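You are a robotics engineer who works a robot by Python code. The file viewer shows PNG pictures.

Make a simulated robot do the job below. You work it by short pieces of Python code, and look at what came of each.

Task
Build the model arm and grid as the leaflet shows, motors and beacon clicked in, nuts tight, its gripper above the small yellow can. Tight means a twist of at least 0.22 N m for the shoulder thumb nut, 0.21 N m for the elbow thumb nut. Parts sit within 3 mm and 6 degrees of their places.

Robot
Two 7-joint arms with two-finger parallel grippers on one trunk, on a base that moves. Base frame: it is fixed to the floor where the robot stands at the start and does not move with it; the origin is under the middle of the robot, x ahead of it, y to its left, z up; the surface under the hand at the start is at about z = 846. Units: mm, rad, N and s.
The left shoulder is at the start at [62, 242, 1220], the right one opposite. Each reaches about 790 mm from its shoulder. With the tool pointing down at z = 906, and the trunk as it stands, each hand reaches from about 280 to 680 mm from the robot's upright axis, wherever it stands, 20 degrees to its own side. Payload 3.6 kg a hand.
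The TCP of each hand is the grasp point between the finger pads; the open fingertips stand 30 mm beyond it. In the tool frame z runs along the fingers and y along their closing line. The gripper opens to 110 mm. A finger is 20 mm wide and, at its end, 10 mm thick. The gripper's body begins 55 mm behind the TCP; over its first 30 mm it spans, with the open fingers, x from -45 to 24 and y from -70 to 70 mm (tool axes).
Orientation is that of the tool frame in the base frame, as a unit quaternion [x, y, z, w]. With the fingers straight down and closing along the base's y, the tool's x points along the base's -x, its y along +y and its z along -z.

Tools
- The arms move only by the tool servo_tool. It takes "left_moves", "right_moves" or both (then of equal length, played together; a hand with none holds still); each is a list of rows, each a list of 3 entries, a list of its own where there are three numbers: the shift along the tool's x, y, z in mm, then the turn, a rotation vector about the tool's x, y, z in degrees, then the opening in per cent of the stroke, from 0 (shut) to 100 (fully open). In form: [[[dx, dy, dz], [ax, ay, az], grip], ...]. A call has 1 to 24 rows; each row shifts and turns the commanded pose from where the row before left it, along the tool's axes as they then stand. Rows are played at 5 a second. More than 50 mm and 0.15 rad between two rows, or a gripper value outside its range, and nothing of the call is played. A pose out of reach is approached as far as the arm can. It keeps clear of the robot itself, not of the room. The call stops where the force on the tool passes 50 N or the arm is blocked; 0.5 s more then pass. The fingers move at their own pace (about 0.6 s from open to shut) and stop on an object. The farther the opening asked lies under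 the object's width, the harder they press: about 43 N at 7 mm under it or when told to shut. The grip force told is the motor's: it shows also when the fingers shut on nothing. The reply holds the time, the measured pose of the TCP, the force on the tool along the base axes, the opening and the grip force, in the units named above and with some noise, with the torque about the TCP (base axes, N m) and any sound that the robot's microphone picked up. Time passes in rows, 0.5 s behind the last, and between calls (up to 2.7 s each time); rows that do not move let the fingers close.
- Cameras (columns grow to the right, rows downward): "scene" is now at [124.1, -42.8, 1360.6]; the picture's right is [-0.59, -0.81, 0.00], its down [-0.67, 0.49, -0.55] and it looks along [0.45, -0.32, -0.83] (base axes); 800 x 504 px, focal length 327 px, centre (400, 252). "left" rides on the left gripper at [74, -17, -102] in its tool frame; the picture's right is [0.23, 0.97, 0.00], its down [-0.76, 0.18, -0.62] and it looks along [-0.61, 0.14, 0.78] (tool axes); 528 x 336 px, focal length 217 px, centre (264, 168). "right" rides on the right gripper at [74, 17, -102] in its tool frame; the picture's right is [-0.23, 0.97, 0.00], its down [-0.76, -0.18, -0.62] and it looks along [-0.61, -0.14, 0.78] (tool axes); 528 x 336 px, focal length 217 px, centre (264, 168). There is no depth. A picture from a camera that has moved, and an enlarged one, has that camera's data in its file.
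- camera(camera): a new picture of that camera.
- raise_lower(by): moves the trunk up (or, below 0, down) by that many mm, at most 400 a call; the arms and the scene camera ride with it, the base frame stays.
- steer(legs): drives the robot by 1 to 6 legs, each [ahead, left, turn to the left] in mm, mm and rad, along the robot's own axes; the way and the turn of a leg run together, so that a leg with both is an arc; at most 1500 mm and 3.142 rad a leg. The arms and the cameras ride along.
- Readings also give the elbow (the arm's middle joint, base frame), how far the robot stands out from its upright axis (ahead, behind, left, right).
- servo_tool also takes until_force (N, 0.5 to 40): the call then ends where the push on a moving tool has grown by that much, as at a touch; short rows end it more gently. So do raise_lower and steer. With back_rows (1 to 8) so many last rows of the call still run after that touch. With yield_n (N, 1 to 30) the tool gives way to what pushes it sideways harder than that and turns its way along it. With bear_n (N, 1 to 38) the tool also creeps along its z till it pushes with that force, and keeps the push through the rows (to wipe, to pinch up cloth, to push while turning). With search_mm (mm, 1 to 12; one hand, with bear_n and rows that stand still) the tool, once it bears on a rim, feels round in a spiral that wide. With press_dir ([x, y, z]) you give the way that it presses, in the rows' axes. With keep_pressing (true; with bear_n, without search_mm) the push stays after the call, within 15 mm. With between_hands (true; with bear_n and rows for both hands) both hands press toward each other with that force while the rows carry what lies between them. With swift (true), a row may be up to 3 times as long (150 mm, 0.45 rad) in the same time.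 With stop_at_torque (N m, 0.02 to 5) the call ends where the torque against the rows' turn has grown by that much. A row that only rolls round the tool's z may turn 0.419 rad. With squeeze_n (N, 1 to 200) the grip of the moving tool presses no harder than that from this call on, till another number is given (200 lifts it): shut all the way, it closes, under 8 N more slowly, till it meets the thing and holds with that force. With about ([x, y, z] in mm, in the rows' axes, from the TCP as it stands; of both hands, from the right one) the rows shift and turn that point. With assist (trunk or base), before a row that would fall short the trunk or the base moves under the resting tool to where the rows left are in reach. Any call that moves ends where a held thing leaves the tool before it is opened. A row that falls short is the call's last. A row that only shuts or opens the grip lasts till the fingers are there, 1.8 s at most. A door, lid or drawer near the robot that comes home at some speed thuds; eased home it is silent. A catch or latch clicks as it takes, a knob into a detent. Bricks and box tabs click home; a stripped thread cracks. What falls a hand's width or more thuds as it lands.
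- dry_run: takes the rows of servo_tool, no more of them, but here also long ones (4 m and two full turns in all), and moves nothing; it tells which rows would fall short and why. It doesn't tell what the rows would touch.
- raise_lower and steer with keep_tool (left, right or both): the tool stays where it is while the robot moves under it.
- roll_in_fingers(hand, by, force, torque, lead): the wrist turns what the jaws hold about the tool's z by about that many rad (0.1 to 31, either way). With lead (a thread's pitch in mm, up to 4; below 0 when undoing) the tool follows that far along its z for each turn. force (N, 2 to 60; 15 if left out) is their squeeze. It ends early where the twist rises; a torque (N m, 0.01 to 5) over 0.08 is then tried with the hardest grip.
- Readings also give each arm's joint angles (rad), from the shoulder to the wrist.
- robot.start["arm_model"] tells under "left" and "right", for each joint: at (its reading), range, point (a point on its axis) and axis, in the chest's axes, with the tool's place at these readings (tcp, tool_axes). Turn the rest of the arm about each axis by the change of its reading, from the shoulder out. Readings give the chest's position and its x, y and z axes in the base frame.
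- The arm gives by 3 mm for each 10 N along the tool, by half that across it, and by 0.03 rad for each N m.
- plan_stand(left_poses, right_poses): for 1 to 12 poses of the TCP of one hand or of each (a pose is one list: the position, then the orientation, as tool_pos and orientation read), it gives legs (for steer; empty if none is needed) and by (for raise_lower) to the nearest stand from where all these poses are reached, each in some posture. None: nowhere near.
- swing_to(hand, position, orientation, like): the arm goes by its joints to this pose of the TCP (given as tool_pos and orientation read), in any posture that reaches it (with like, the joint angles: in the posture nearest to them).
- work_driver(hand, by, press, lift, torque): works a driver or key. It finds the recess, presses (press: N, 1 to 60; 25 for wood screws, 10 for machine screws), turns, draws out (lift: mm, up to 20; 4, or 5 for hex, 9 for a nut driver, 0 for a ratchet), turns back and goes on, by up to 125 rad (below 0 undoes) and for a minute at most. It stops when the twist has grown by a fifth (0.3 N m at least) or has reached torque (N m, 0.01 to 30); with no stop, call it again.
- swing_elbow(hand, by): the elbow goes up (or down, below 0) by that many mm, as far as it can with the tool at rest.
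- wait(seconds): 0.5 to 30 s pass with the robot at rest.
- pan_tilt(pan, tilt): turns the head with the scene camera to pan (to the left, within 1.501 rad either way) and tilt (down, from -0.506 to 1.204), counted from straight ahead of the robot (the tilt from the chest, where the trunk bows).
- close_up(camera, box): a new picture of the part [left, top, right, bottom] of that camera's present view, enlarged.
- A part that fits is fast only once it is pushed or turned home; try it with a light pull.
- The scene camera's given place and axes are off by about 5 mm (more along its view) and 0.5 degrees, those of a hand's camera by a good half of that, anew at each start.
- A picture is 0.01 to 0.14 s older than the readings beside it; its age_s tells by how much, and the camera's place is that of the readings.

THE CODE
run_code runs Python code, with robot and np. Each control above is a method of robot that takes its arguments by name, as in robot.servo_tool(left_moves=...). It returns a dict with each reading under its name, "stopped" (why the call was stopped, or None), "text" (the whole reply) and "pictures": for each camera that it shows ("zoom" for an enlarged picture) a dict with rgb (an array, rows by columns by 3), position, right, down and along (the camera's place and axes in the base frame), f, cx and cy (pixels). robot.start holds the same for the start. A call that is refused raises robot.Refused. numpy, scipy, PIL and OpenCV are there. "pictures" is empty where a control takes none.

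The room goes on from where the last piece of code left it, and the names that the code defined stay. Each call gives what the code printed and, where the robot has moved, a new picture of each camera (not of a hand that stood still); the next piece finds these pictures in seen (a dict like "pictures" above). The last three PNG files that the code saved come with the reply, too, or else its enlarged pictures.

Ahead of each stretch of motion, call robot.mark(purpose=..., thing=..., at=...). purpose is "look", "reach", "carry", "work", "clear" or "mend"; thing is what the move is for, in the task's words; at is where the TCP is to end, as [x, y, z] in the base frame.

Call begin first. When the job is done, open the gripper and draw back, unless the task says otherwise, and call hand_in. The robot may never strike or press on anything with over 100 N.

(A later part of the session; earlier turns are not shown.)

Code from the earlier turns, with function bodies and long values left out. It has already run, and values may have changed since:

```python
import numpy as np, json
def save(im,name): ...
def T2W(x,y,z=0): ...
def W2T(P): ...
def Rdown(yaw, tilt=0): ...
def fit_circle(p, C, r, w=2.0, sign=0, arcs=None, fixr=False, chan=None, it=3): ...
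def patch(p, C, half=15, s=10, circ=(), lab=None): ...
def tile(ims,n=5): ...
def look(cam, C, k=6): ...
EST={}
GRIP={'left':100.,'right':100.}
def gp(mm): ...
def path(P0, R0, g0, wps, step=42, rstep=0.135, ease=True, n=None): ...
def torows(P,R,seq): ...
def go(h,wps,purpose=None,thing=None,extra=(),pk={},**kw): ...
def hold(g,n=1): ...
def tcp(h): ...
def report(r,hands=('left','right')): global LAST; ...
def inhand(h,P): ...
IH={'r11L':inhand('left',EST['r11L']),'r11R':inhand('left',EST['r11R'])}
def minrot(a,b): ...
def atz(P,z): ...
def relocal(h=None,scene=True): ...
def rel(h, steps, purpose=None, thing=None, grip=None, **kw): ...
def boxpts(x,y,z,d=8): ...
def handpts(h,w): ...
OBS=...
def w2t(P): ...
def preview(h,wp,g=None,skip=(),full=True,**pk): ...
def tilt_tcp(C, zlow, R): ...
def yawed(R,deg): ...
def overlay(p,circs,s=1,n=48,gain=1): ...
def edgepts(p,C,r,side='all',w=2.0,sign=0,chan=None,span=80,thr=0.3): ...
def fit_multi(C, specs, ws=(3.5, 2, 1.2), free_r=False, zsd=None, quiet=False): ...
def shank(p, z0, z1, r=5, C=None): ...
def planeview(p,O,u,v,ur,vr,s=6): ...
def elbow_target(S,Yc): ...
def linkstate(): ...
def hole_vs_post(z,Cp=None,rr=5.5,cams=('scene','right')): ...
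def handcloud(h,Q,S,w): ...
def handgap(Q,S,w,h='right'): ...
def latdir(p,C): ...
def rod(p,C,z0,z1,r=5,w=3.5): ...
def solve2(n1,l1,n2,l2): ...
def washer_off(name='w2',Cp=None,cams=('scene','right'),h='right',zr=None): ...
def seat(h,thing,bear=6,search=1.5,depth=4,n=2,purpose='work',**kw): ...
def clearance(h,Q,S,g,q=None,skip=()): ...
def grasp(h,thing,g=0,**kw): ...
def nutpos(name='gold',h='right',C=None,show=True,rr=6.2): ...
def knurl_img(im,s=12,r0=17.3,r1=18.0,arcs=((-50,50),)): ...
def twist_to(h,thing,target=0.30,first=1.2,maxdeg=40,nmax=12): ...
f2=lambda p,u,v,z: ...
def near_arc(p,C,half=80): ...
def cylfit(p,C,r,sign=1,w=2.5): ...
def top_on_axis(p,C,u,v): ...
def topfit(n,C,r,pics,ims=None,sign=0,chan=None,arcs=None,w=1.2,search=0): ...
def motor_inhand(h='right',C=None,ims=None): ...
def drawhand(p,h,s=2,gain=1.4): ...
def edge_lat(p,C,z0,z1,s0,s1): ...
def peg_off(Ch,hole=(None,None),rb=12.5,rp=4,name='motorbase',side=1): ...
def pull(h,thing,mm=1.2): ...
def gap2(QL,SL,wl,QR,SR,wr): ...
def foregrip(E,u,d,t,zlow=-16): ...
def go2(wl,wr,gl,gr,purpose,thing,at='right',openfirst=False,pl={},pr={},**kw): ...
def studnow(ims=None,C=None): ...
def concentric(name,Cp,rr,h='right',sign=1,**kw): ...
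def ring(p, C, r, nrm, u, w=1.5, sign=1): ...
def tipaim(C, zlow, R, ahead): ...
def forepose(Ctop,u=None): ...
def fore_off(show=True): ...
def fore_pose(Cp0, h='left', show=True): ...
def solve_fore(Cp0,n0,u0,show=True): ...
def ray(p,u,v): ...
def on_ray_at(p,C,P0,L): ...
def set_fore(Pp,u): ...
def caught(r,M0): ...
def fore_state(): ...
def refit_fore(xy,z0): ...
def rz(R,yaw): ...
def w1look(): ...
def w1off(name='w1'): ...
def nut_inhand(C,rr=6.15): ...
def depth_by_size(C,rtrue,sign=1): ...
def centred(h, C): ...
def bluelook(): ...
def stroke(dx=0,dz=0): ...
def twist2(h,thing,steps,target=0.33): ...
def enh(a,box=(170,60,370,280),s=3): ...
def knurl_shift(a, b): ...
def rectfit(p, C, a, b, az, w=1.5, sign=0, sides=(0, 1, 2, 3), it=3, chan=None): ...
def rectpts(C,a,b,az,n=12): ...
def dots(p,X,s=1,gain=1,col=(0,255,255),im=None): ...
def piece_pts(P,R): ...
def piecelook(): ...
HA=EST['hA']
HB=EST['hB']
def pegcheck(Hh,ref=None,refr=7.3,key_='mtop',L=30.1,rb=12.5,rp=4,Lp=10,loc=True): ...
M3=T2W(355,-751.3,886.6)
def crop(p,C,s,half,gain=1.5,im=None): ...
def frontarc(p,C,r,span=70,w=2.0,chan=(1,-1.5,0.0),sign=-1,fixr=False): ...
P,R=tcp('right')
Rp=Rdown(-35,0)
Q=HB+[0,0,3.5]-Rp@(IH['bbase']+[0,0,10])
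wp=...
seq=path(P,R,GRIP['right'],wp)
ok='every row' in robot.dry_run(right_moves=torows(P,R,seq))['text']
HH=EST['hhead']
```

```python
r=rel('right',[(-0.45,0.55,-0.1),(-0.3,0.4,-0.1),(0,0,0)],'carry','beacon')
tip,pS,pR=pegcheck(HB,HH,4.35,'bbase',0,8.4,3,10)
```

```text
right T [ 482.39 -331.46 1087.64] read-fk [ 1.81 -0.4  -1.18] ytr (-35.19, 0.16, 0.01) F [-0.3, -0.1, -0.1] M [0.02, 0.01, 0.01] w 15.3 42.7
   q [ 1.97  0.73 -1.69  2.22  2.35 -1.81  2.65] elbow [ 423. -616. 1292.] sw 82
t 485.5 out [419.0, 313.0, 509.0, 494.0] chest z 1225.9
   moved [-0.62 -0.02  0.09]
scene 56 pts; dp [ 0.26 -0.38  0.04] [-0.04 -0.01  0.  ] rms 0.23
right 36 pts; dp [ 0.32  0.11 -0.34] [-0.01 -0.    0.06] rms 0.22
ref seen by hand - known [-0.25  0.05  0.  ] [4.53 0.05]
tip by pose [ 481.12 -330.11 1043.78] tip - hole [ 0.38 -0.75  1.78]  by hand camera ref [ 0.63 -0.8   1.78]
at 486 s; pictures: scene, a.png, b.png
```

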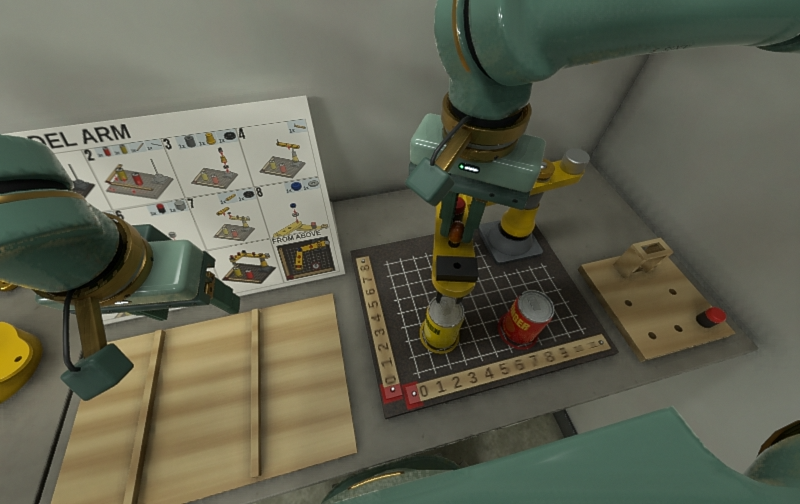

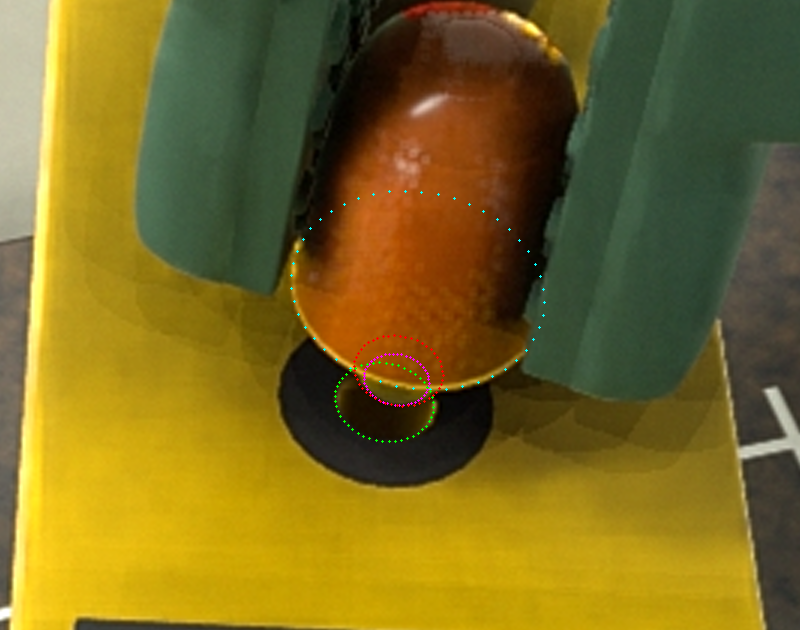

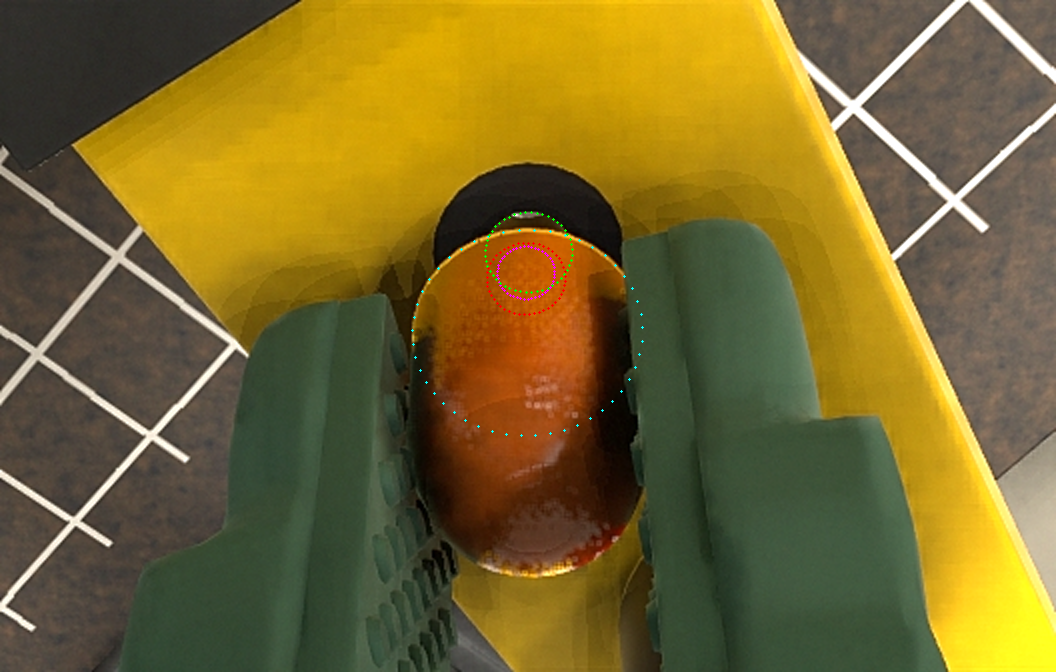

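```python
r=rel('right',[(-0.15,0.3,-1.2),(0,0,-1.5),(0,0,-2),(0,0,-2.5),(0,0,-2),(0,0,-1.5),(0,0,-1.2),(0,0,-1.2),(0,0,-1.2),(0,0,-1.2),(0,0,-1.2)],'work','beacon',until_force=7)
tip,pS,pR=pegcheck(HB,HH,4.35,'bbase',0,8.4,3,10)
```

```text
STOPPED: stopped in row 11 (right hand): the force on the tool changed by as much as was asked; the commanded pose now lies on the row's line, as far along as the tool got
   heard : snap
   stopped in row 11 (right hand) : the force on the tool changed by as much as was asked; the commanded pose now lies on the row's line, as far along as the tool got
right T [ 481.85 -330.78 1076.03] read-fk [ 1.06 -0.42 -0.49] ytr (-35.22, 0.11, -0.06) F [-1.8, -0.1, 1.3] M [-0.02, 0.05, -0.03] w 15.3 42.9
   q [ 1.95  0.73 -1.7   2.23  2.31 -1.8   2.65] elbow [ 425. -617. 1281.] sw 82
t 488.3 out [419.0, 313.0, 509.0, 493.0] chest z 1225.9
   moved [ -0.7    0.38 -11.95]
scene 56 pts; dp [ 0.38 -0.44  0.11] [-0.04 -0.01  0.01] rms 0.23
right 35 pts; dp [ 0.54  0.07 -0.36] [0.02 0.03 0.06] rms 0.22
ref seen by hand - known [-0.3  0.2  0. ] [4.49 0.05]
tip by pose [ 480.68 -329.17 1032.13] tip - hole [-0.06  0.19 -9.87]  by hand camera ref [ 0.24 -0.01 -9.87]
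at 488 s; pictures: scene, right, a.png, b.png
```

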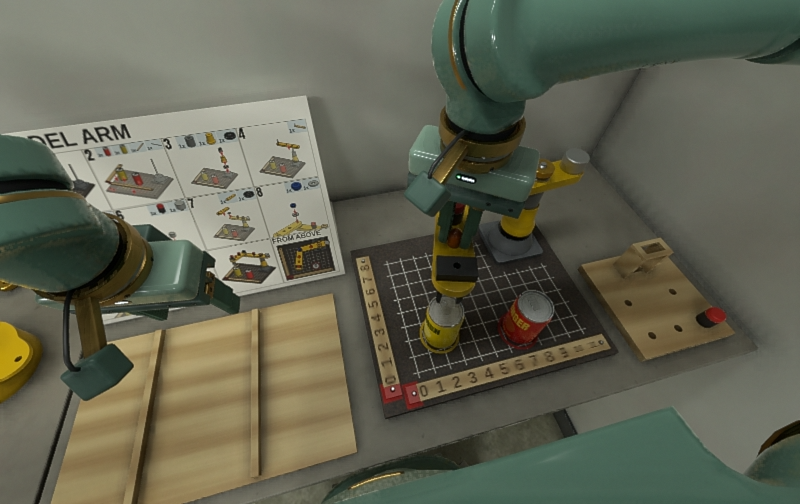

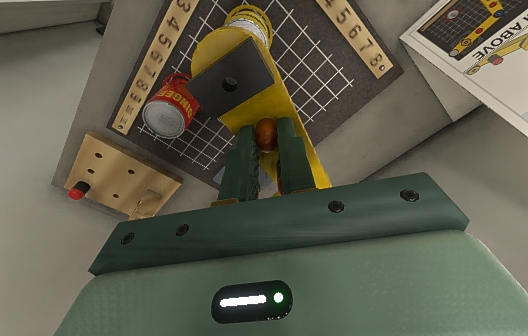

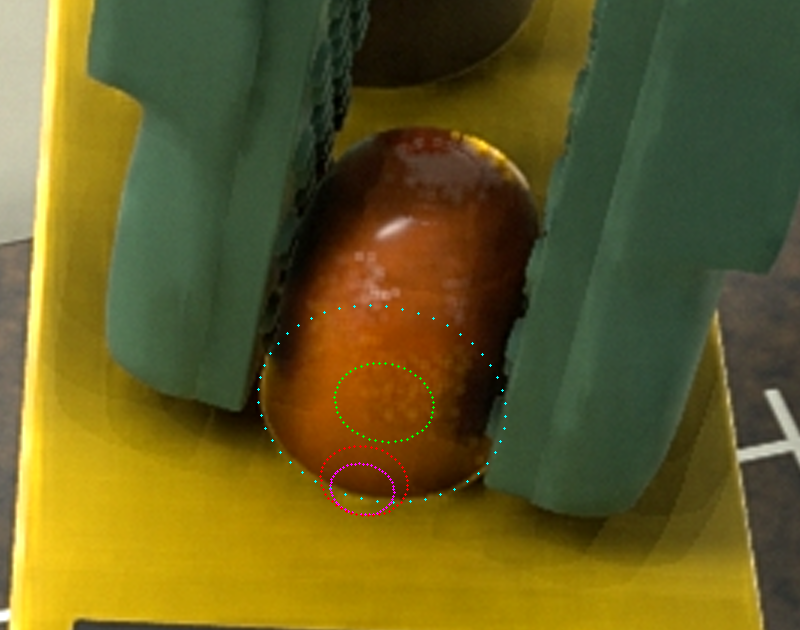

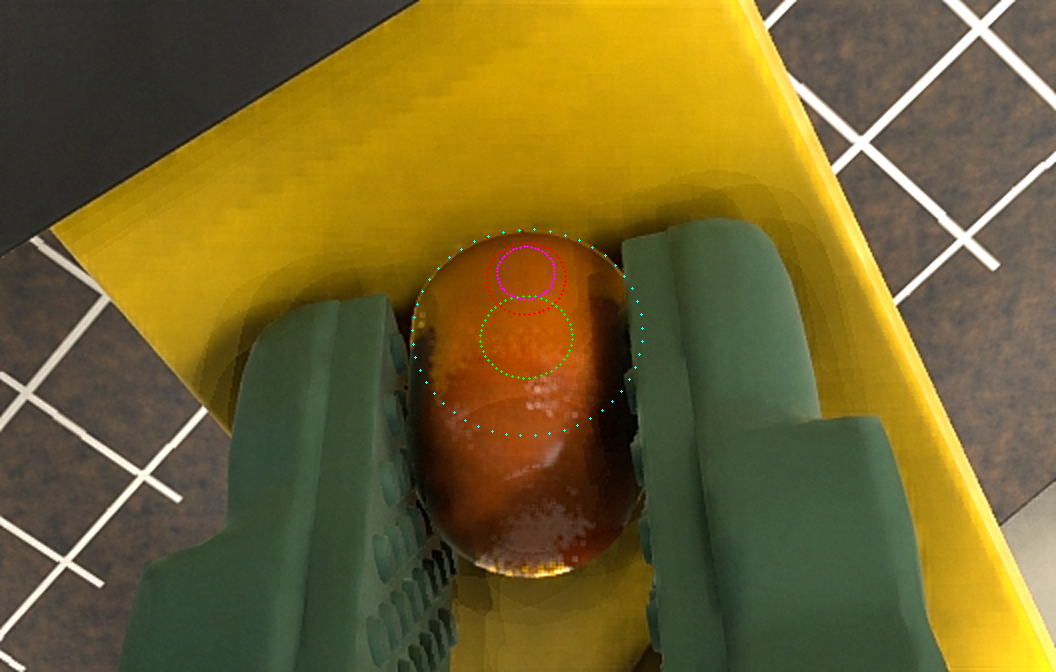

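```python
r=pull('right','beacon',1.4)
tip,pS,pR=pegcheck(HB,HH,4.35,'bbase',0,8.4,3,10)
b=W2T(HB);OBS['beaconB']=(b[0],b[1],8.4,1065,1042)
P,R=tcp('right');R3=Rdown(-78,0)
wp=[(P+[0,0,38],R,gp(29),16),(T2W(470,-410,1110),None,gp(32),50),(T2W(436,-580,1040),Rdown(-55,0),gp(36),70),(T2W(360,-738,968),R3,gp(38),35),(atz(M3,932),R3,gp(38),0)]
preview('right',wp,g=gp(28))
```

```text
right_mean force : [-1.17, 0.25, -3.14]
   heard : pop
right T [ 482.16 -330.62 1077.95] read-fk [ 0.46 -0.1  -0.7 ] ytr (-35.24, 0.18, -0.01) F [-0.4, 0.3, -0.8] M [0.02, 0.0, 0.01] w 15.3 43.0
   q [ 1.95  0.73 -1.7   2.23  2.32 -1.8   2.65] elbow [ 425. -615. 1286.] sw 82
t 489.3 out [419.0, 313.0, 509.0, 493.0] chest z 1226.0
   moved [-0.01 -0.4   1.61]
scene 56 pts; dp [ 0.26 -0.5   0.22] [-0.04 -0.01  0.01] rms 0.23
right 36 pts; dp [ 0.39 -0.   -0.11] [0.03 0.03 0.04] rms 0.22
ref seen by hand - known [-0.32  0.26  0.  ] [4.52 0.05]
tip by pose [ 481.01 -329.17 1033.8 ] tip - hole [ 0.27  0.19 -8.2 ]  by hand camera ref [ 0.59 -0.07 -8.2 ]
[ 482. -330. 1101.] [ 2.01  0.73 -1.69  2.21  2.4  -1.83  2.65] 0.0 [ 421. -613. 1301.] 8 ('finger', 'beaconB')
[ 477. -362. 1114.] [ 2.05  0.84 -1.68  2.25  2.45 -1.88  2.6 ] 0.0 [ 396. -640. 1303.] 13 ('finger', 'motorA')
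[ 471. -403. 1108.] [ 2.04  0.99 -1.69  2.3   2.45 -1.92  2.53] 0.0 [ 364. -672. 1289.] 40 ('finger', 'motorA')
[ 464. -442. 1097.] [ 2.03  1.14 -1.71  2.34  2.42 -1.95  2.5 ] 0.0 [ 329. -698. 1273.] 58 ('elbow', 'right wall')
[ 456. -480. 1081.] [ 2.01  1.28 -1.74  2.36  2.38 -1.96  2.47] 0.0 [ 292. -718. 1256.] 38 ('elbow', 'right wall')
[ 449. -517. 1066.] [ 1.98  1.42 -1.75  2.36  2.32 -1.97  2.41] 0.0 [ 253. -731. 1240.] 25 ('elbow', 'right wall')
[ 440. -555. 1050.] [ 1.95  1.55 -1.77  2.34  2.26 -1.97  2.34] 0.0 [ 216. -738. 1228.] 18 ('elbow', 'right wall')
[ 428. -591. 1035.] [ 1.93  1.67 -1.8   2.31  2.2  -1.95  2.26] 0.0 [ 179. -740. 1217.] 16 ('elbow', 'right wall')
[ 413. -626. 1019.] [ 1.91  1.78 -1.82  2.27  2.14 -1.92  2.19] 0.0 [ 146. -737. 1209.] 19 ('elbow', 'right wall')
[ 397. -661. 1003.] [ 1.91  1.88 -1.86  2.22  2.08 -1.88  2.12] 0.0 [ 117. -732. 1201.] 24 ('elbow', 'right wall')
[ 380. -696.  987.] [ 1.91  1.96 -1.89  2.15  2.02 -1.84  2.04] 0.0 [  93. -726. 1195.] 30 ('elbow', 'right wall')
[ 364. -729.  969.] [ 1.92  2.01 -1.94  2.06  1.97 -1.79  1.97] 0.0 [  77. -720. 1188.] 36 ('elbow', 'right wall')
[ 357. -746.  945.] [ 1.95  2.03 -2.02  1.99  1.9  -1.71  1.88] 0.0 [  73. -717. 1182.] 27 ('wristjoint', 'right wall')
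[ 355. -751.  932.] [ 1.96  2.03 -2.07  1.96  1.87 -1.67  1.84] 0.0 [  73. -717. 1179.] 18 ('finger', 'm3')
14 every row is in reach
at 489 s; pictures: scene, a.png, b.png
```

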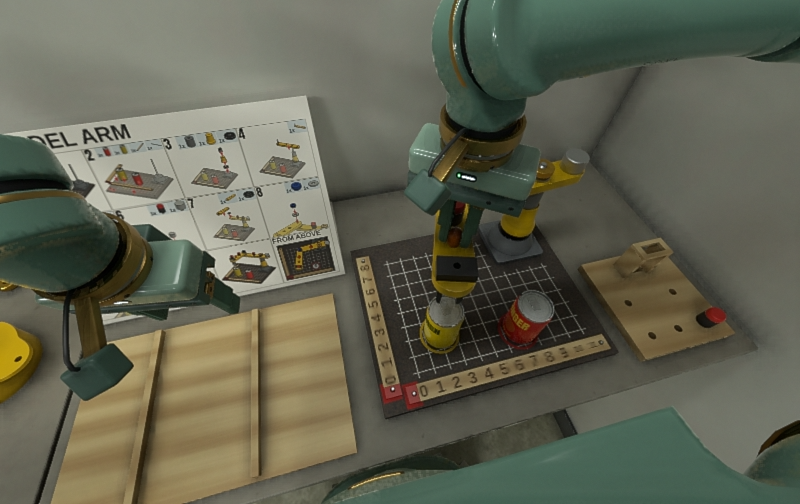

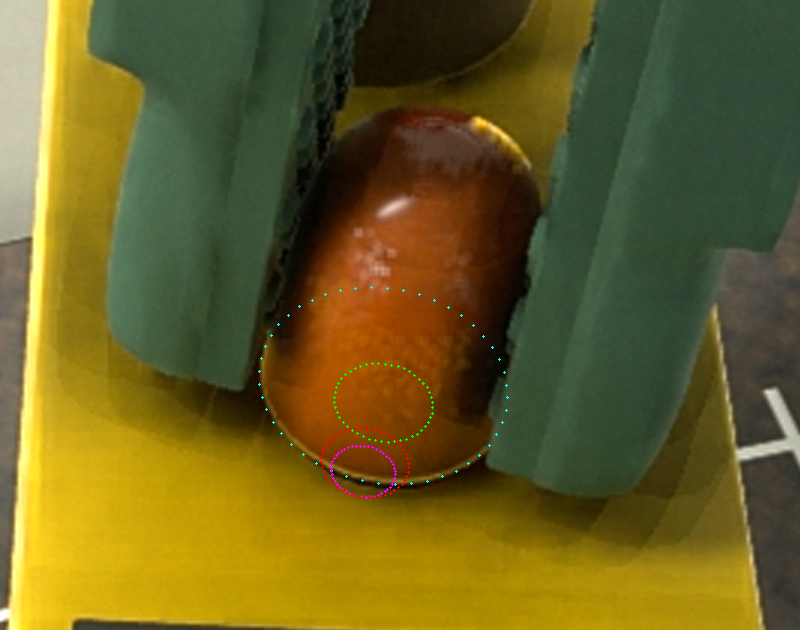

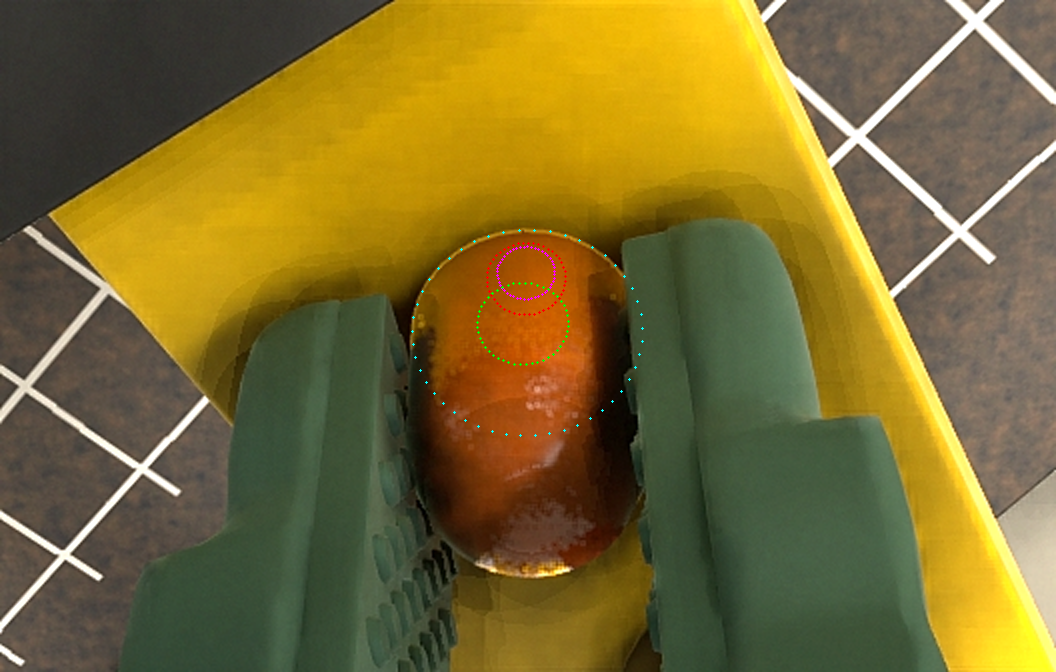

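```python
r=rel('right',[(0,0,2.5),(0,0,4),(0,0,2.5),(0,0,0)],'mend','beacon')
tip,pS,pR=pegcheck(HB,HH,4.35,'bbase',0,8.4,3,10)
```

```text
right T [ 482.28 -330.58 1086.38] read-fk [1.82 0.08 0.52] ytr (-35.25, 0.13, 0.03) F [-0.1, 0.2, 0.0] M [-0.03, 0.03, -0.01] w 15.3 43.3
   q [ 1.97  0.73 -1.7   2.22  2.35 -1.81  2.65] elbow [ 426. -612. 1289.] sw 81
t 490.2 out [419.0, 313.0, 509.0, 493.0] chest z 1225.9
   moved [-0.15 -0.36  8.38]
right 37 pts; dp [ 0.07 -0.22  0.44] [0.03 0.01 0.02] rms 0.22
ref seen by hand - known [-0.19  0.14  0.  ] [4.51 0.05]
tip by pose [ 480.93 -329.45 1041.65] tip - hole [ 0.19 -0.09 -0.35]  by hand camera ref [ 0.38 -0.23 -0.35]
at 490 s; pictures: scene, right, a.png, b.png
```

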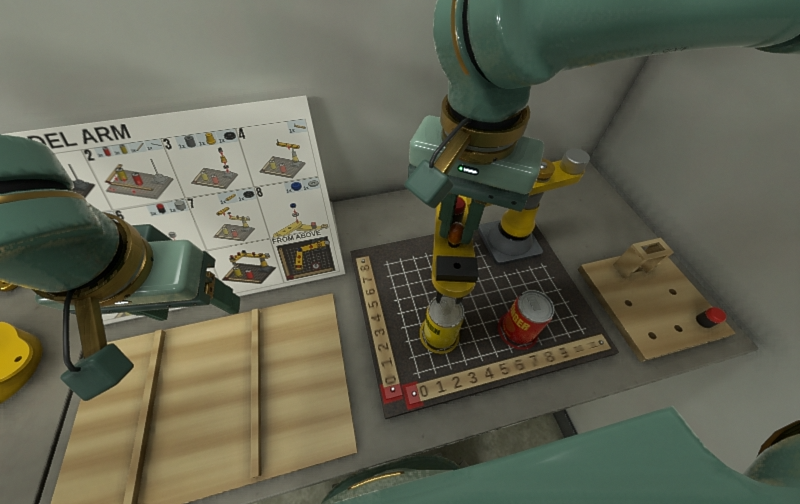

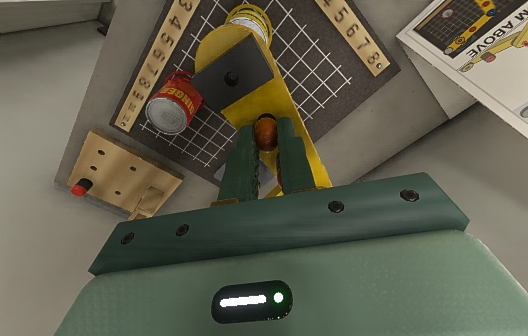

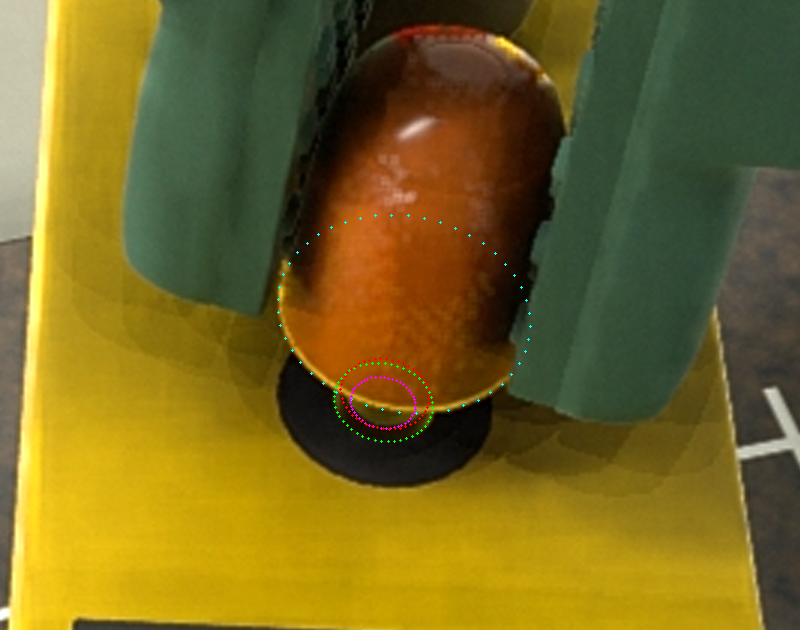

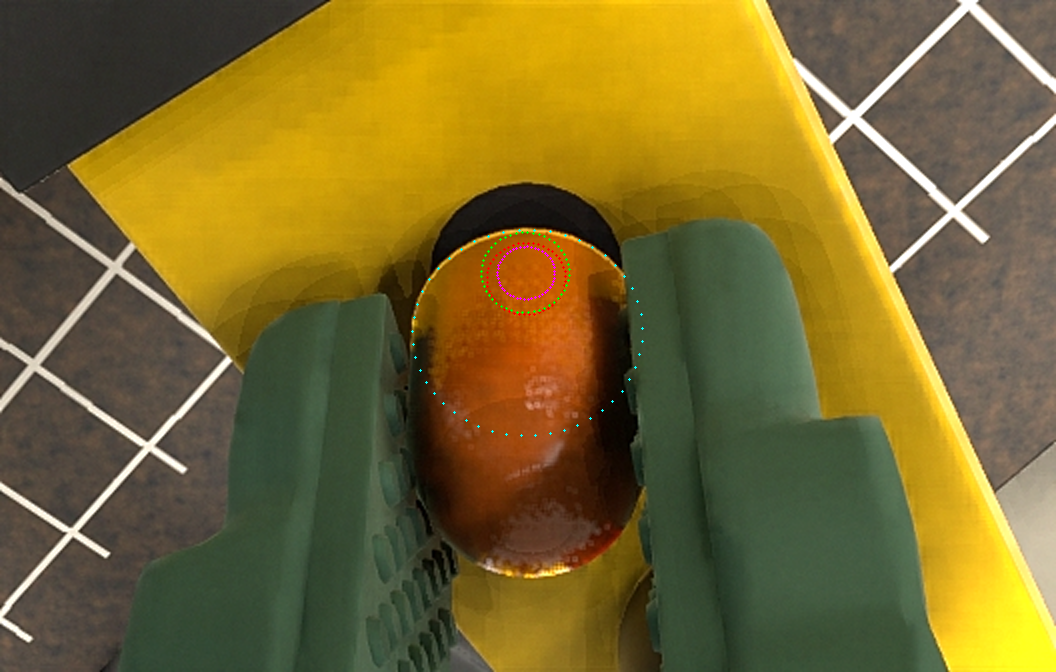

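```python
r=rel('right',[(-0.1,0.05,-2),(0,0,-2.5),(0,0,-2.5),(0,0,-1.8),(0,0,-1.2),(0,0,-1.2),(0,0,-1.2),(0,0,-1.2),(0,0,-1.2),(0,0,-1.0)],'work','beacon',until_force=9)
tip,pS,pR=pegcheck(HB,HH,4.35,'bbase',0,8.4,3,10)
```

```text
STOPPED: stopped in row 9 (right hand): the force on the tool changed by as much as was asked; the commanded pose now lies on the row's line, as far along as the tool got
   heard : snap
   stopped in row 9 (right hand) : the force on the tool changed by as much as was asked; the commanded pose now lies on the row's line, as far along as the tool got
right T [ 482.15 -330.58 1076.16] read-fk [ 1.85 -0.69 -1.19] ytr (-35.19, 0.1, -0.1) F [-1.8, 0.3, 2.4] M [-0.04, 0.08, -0.03] w 15.3 43.1
   q [ 1.95  0.73 -1.71  2.23  2.31 -1.79  2.65] elbow [ 419. -617. 1284.] sw 81
t 492.5 out [419.0, 313.0, 509.0, 493.0] chest z 1225.9
   moved [-0.24 -0.04 -9.69]
scene 56 pts; dp [ 0.41 -0.38  0.07] [-0.04 -0.01  0.01] rms 0.23
right 35 pts; dp [ 0.43  0.02 -0.24] [0.02 0.02 0.1 ] rms 0.22
ref seen by hand - known [-0.07  0.33  0.  ] [4.5  0.05]
tip by pose [ 480.88 -329.08 1032.12] tip - hole [ 0.14  0.28 -9.88]  by hand camera ref [ 0.21 -0.06 -9.88]
at 492 s; pictures: scene, right, a.png, b.png
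```

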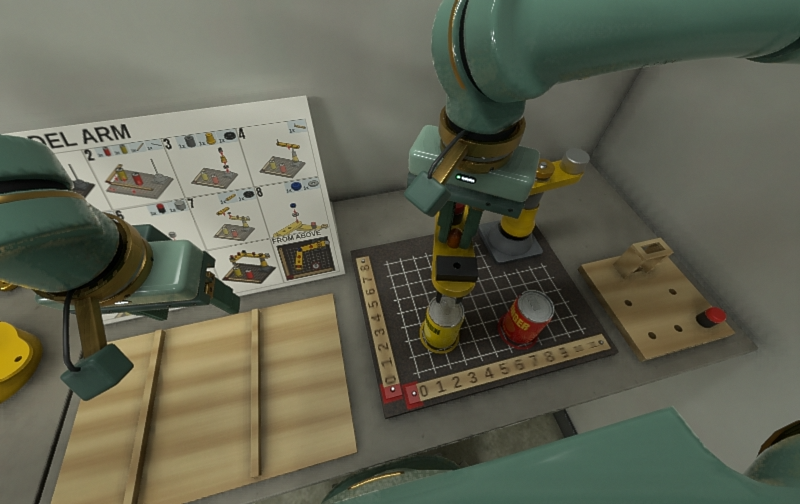

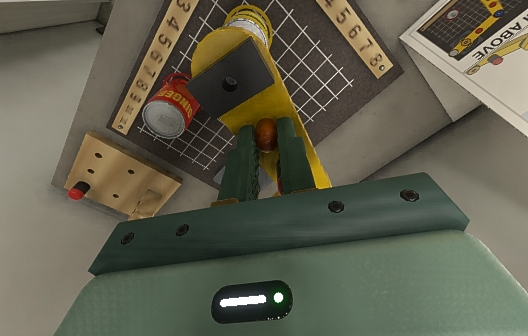

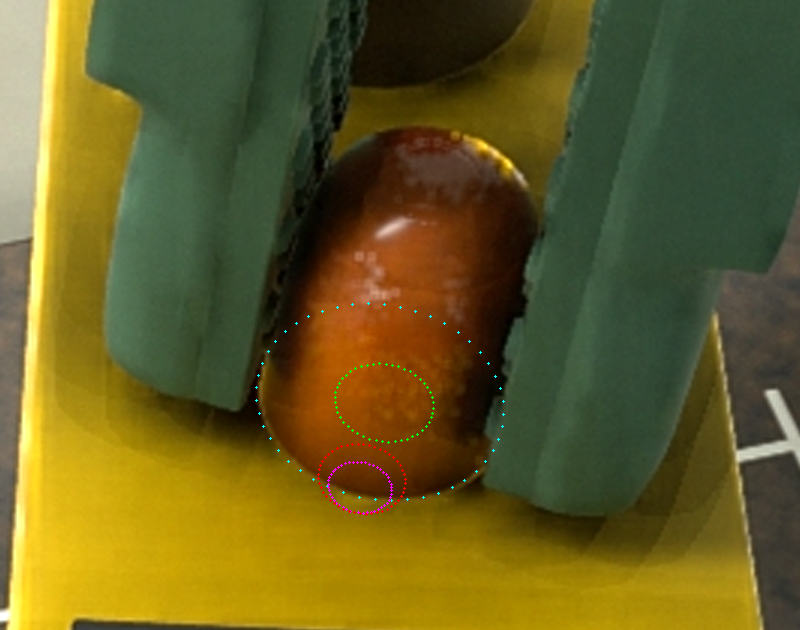

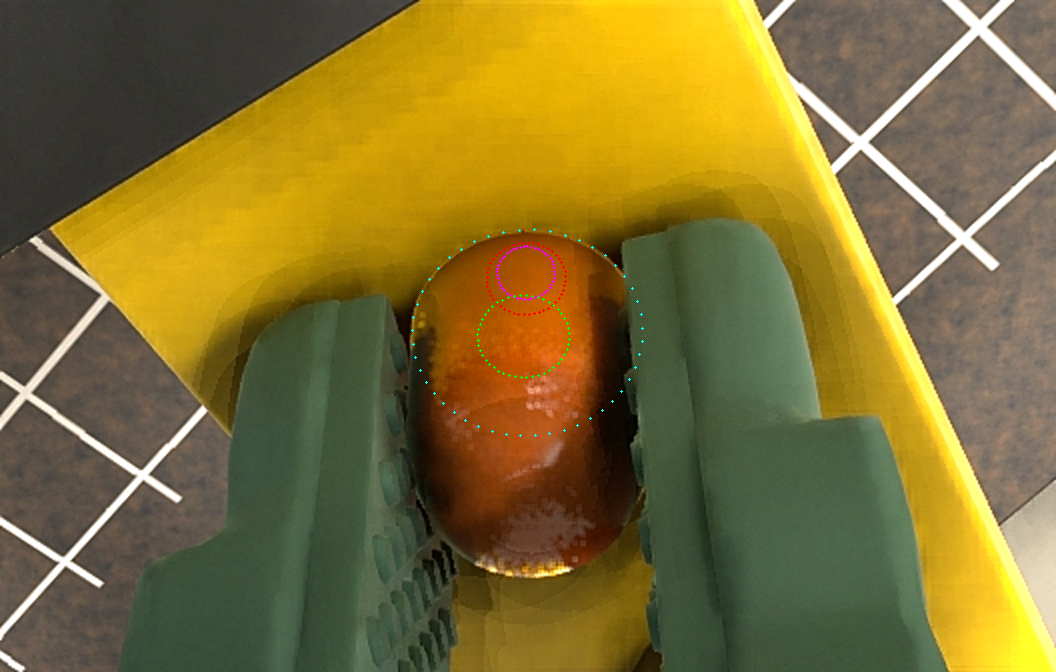

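```python
r=pull('right','beacon',0.8)
```

```text
right_mean force : [-1.19, -0.04, -1.66]
right T [ 482.15 -330.67 1076.19] read-fk [ 1.84 -0.51 -1.04] ytr (-35.19, 0.09, -0.07) F [-3.5, -1.6, -1.4] M [-0.02, 0.1, 0.0] w 15.3 42.7
   q [ 1.95  0.73 -1.71  2.23  2.31 -1.79  2.65] elbow [ 419. -617. 1284.] sw 81
t 493.6 out [419.0, 313.0, 509.0, 493.0] chest z 1225.9
   moved [-0.23 -0.54 -0.14]
at 494 s; pictures: scene
```

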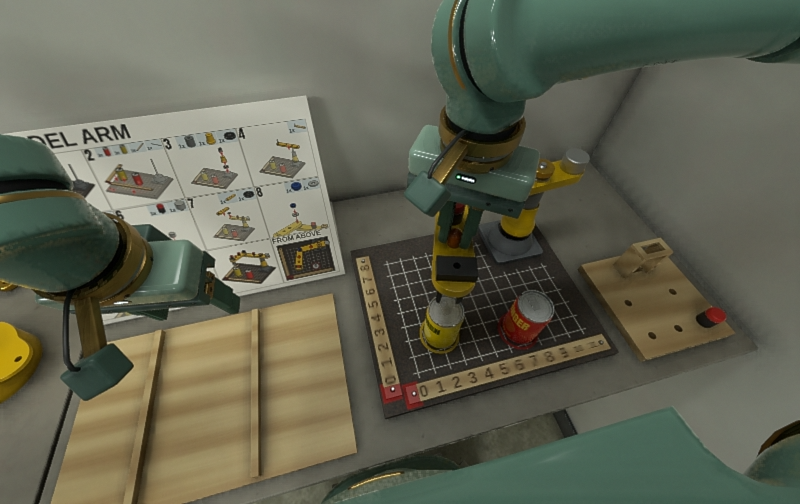

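```python
P,R=tcp('right')
wp=[(P+[0,0,40],R,gp(29),16),(T2W(470,-410,1110),None,gp(32),50),(T2W(436,-580,1040),Rdown(-55,0),gp(36),70),(T2W(360,-738,968),R3,gp(38),35),(atz(M3,932),R3,gp(38),0)]
seq=path(P+[0,0,-0.4],R,gp(28),wp);rows=[[[0,0,0.4],[0,0,0],gp(28)]]+hold(gp(28))+torows(P+[0,0,-0.4],R,seq)
t=robot.dry_run(right_moves=rows)['text'];print(t);assert 'every row' in t
robot.mark(purpose='reach',thing='motor',at=[float(v) for v in seq[-1][0]])
r=robot.servo_tool(right_moves=rows);GRIP['right']=rows[-1][2];report(r,('right',))
```

```text
every row is in reach
right T [ 357.13 -752.45  932.55] read-fk [ 0.3  -0.17  0.11] ytr (-78.03, -0.1, 0.11) F [-0.2, 0.5, -0.6] M [-0.01, 0.02, 0.01] w 37.8 0.0
   q [ 2.    2.03 -2.09  1.96  1.87 -1.69  1.85] elbow [  75. -717. 1175.] sw 88
t 497.7 out [388.0, 313.0, 508.0, 625.0] chest z 1226.8
at 498 s; pictures: scene, right
```

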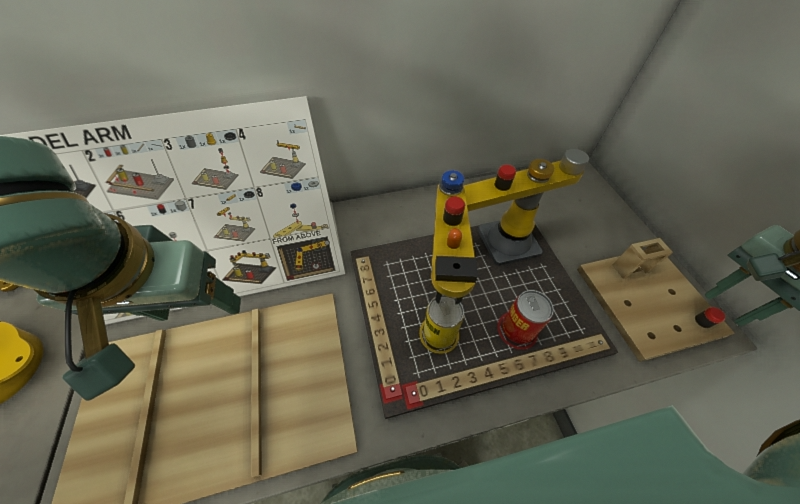

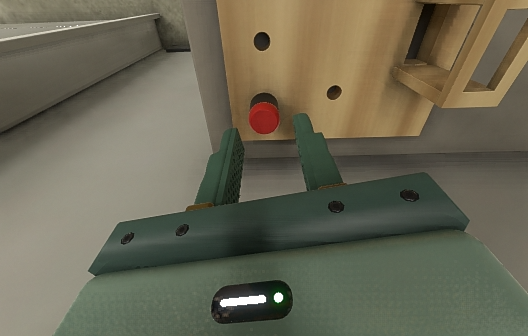

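```python
relocal()
ims=[];Cm=motor_inhand('right',M3,ims)
p=look('scene',HH,6);f=fit_circle(p,HH,4.35,1.0,sign=1);print('head hole',W2T(f[0]),np.round(f[1:],2));HH=f[0];ims.append(patch(p,f[0],25,10,[(f[0],f[1])]))
f=rectfit(p,HH,25.7,45.6,162.4);print(W2T(f[0]),np.round(f[1:],2))
p=look('scene',HB+[0,0,10],6);save(overlay(p,[(HB,8.3),(HA,12.5),(HA+[0,0,30.1],9.9),(HH,4.35)],s=2,gain=1.6),'b.png')
save(tile(ims,4),'a.png')
```

```text
scene 56 pts; dp [ 0.16 -0.41  0.13] [-0.04 -0.01  0.  ] rms 0.23
motor top [ 355.07 -751.45  886.6 ] 10.01 0.05 in hand [ 1.33 -1.89 45.95]
head hole [ 441.06 -317.29 1055.4 ] [4.38 0.05]
[ 441.05 -317.22 1055.4 ] [ 25.74  45.96 162.86   0.01]
at 498 s; pictures: b.png, a.png
```

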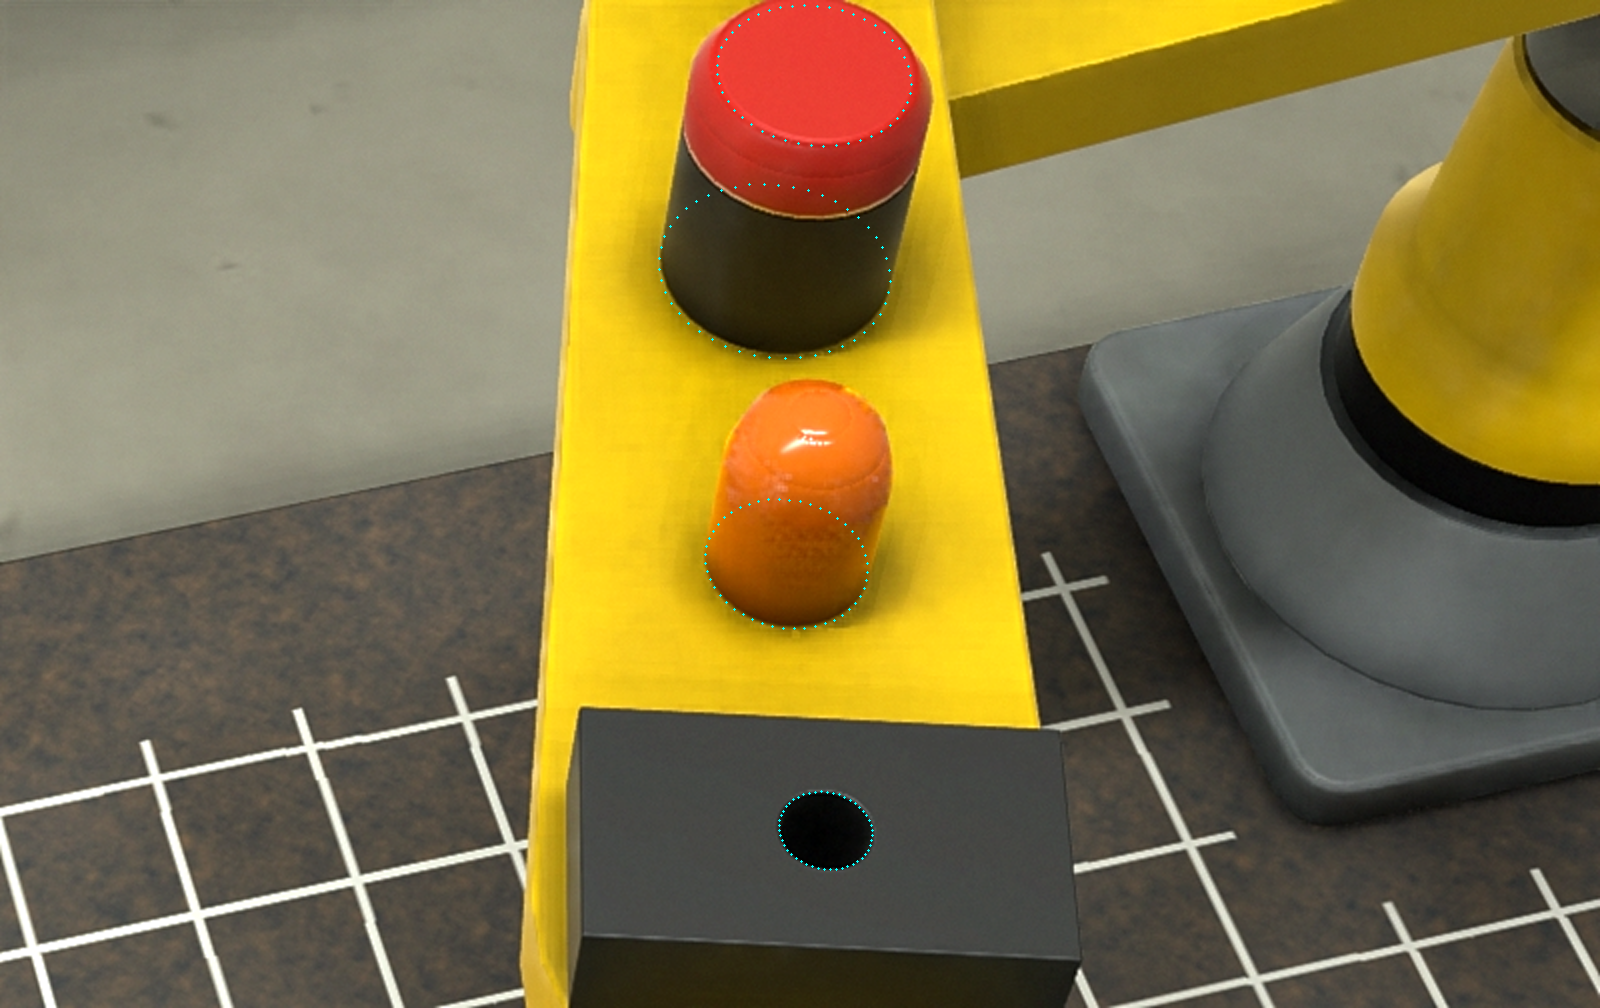

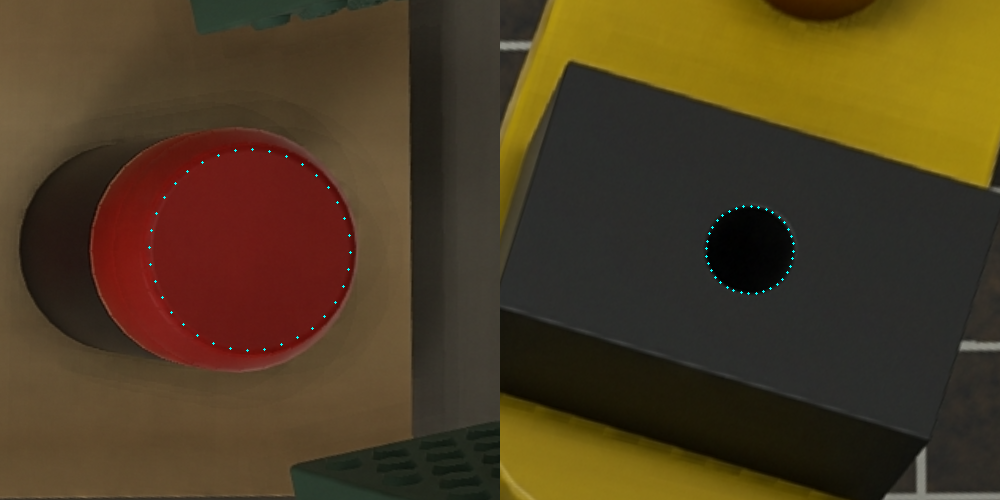

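```python
r=go('right',[(atz(Cm,892.0),R3,gp(35),0)],'reach','motor',pk=dict(step=20))
ims=[];Cm2=motor_inhand('right',Cm,ims);save(tile(ims),'a.png')
```

```text
right T [ 352.37 -751.64  891.39] read-fk [ 0.85  0.75 -0.74] ytr (-78.09, -0.06, -0.01) F [0.7, 0.0, -1.0] M [-0.01, -0.05, 0.01] w 34.9 0.2
   q [ 2.04  2.02 -2.25  1.91  1.75 -1.54  1.79] elbow [  79. -716. 1170.] sw 84
t 499.1 out [388.0, 313.0, 508.0, 623.0] chest z 1227.3
   off aim [-2.7  -0.19 -0.61] [ 0.06  0.01 -0.09]
motor top [ 354.05 -749.88  886.6 ] 9.96 0.19 in hand [1.37 2.01 4.79]
at 499 s; pictures: scene, right, a.png
```

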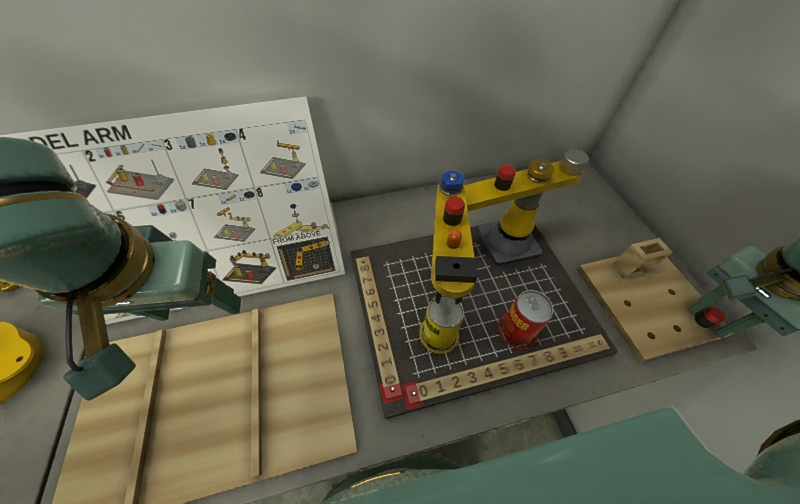

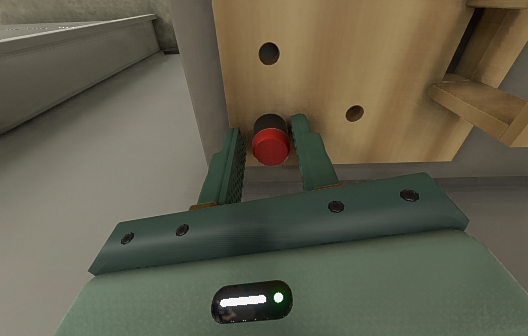

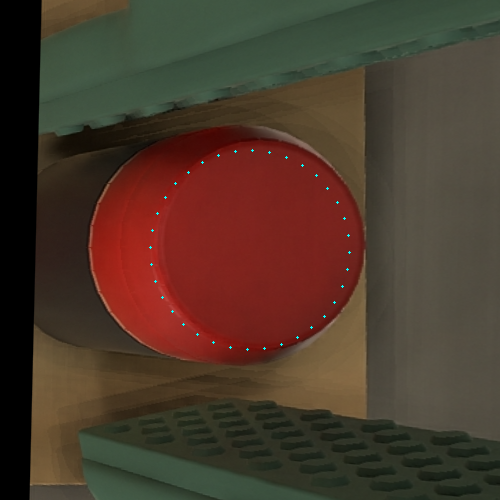

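```python
def motortop(C,ims=None):
    # the top face's edge, fitted on its far half where the contrast is good, checked by the cap's lower edge
    p=look('right',C,5);d=p['position']-C;a=np.degrees(np.arctan2(d[1],d[0]));best=None
    for dx in(-1,0,1):
        for dy in(-1,0,1):
            f=fit_circle(p,C+[dx,dy,0],10.0,0.7,sign=-1,fixr=True)
            if f and (best is None or f[2]<best[2]): best=f
    if ims is not None: ims.append(patch(p,best[0],25,10,[(best[0],best[1])]))
    print('motor top',W2T(best[0]),round(best[2],3),'in hand',inhand('right',best[0]));return best[0]
r=rel('right',[((1.6,0.3,0),None,gp(30))],'reach','motor')
r=grasp('right','motor')
ims=[];Cm2=motortop(Cm,ims);print('centred',centred('right',Cm2));IH['mtop']=inhand('right',Cm2)
assert 22<r['right_gripper_width']<26
z0=robot.close_up(camera='right',box=[214,104,320,172])['pictures']['zoom']['rgb']
r=rel('right',[(0,0,3),(0,0,5),(0,0,6),(0,0,6)],'carry','motor',until_force=10)
z1=robot.close_up(camera='right',box=[214,104,320,172])['pictures']['zoom']['rgb']
P,R=tcp('right');Cm3=motortop(P+R@IH['mtop'],ims)
save(tile(ims),'a.png');save(np.hstack([z0,z1]),'b.png')
```

```text
right T [ 354.58 -750.86  891.89] read-fk [1.52 1.02 0.18] ytr (-78.08, -0.08, -0.04) F [0.1, 0.0, -0.7] M [-0.02, 0.01, 0.04] w 29.9 0.1
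   q [ 2.04  2.01 -2.25  1.91  1.75 -1.53  1.79] elbow [  81. -720. 1170.] sw 84
t 499.9 out [388.0, 313.0, 508.0, 623.0] chest z 1227.3
   moved [2.22 0.78 0.49]
   right_mean force : [-0.1, 0.29, 0.16]
right T [ 354.7  -750.91  891.54] read-fk [1.75 0.8  0.3 ] ytr (-78.07, -0.09, -0.12) F [-0.1, 0.4, 1.0] M [0.0, 0.04, -0.01] w 23.5 42.3
   q [ 2.04  2.01 -2.25  1.91  1.75 -1.53  1.79] elbow [  81. -720. 1170.] sw 84
t 500.5 out [388.0, 313.0, 508.0, 623.0] chest z 1227.3
motor top [ 354.59 -750.62  886.6 ] 0.099 in hand [ 0.29 -0.04  4.94]
centred [0.49 0.   4.64]
right T [ 354.27 -750.7   911.79] read-fk [0.9  0.31 0.27] ytr (-78.07, -0.1, -0.11) F [0.4, 0.4, -0.4] M [0.02, -0.01, -0.01] w 23.5 43.2
   q [ 2.    2.02 -2.16  1.94  1.81 -1.6   1.82] elbow [  77. -715. 1175.] sw 85
t 501.8 out [388.0, 313.0, 508.0, 623.0] chest z 1227.3
   moved [-0.43  0.2  20.25]
motor top [ 354.24 -750.4   906.85] 0.078 in hand [0.3  0.04 4.94]
at 502 s; pictures: scene, right, a.png, b.png
```

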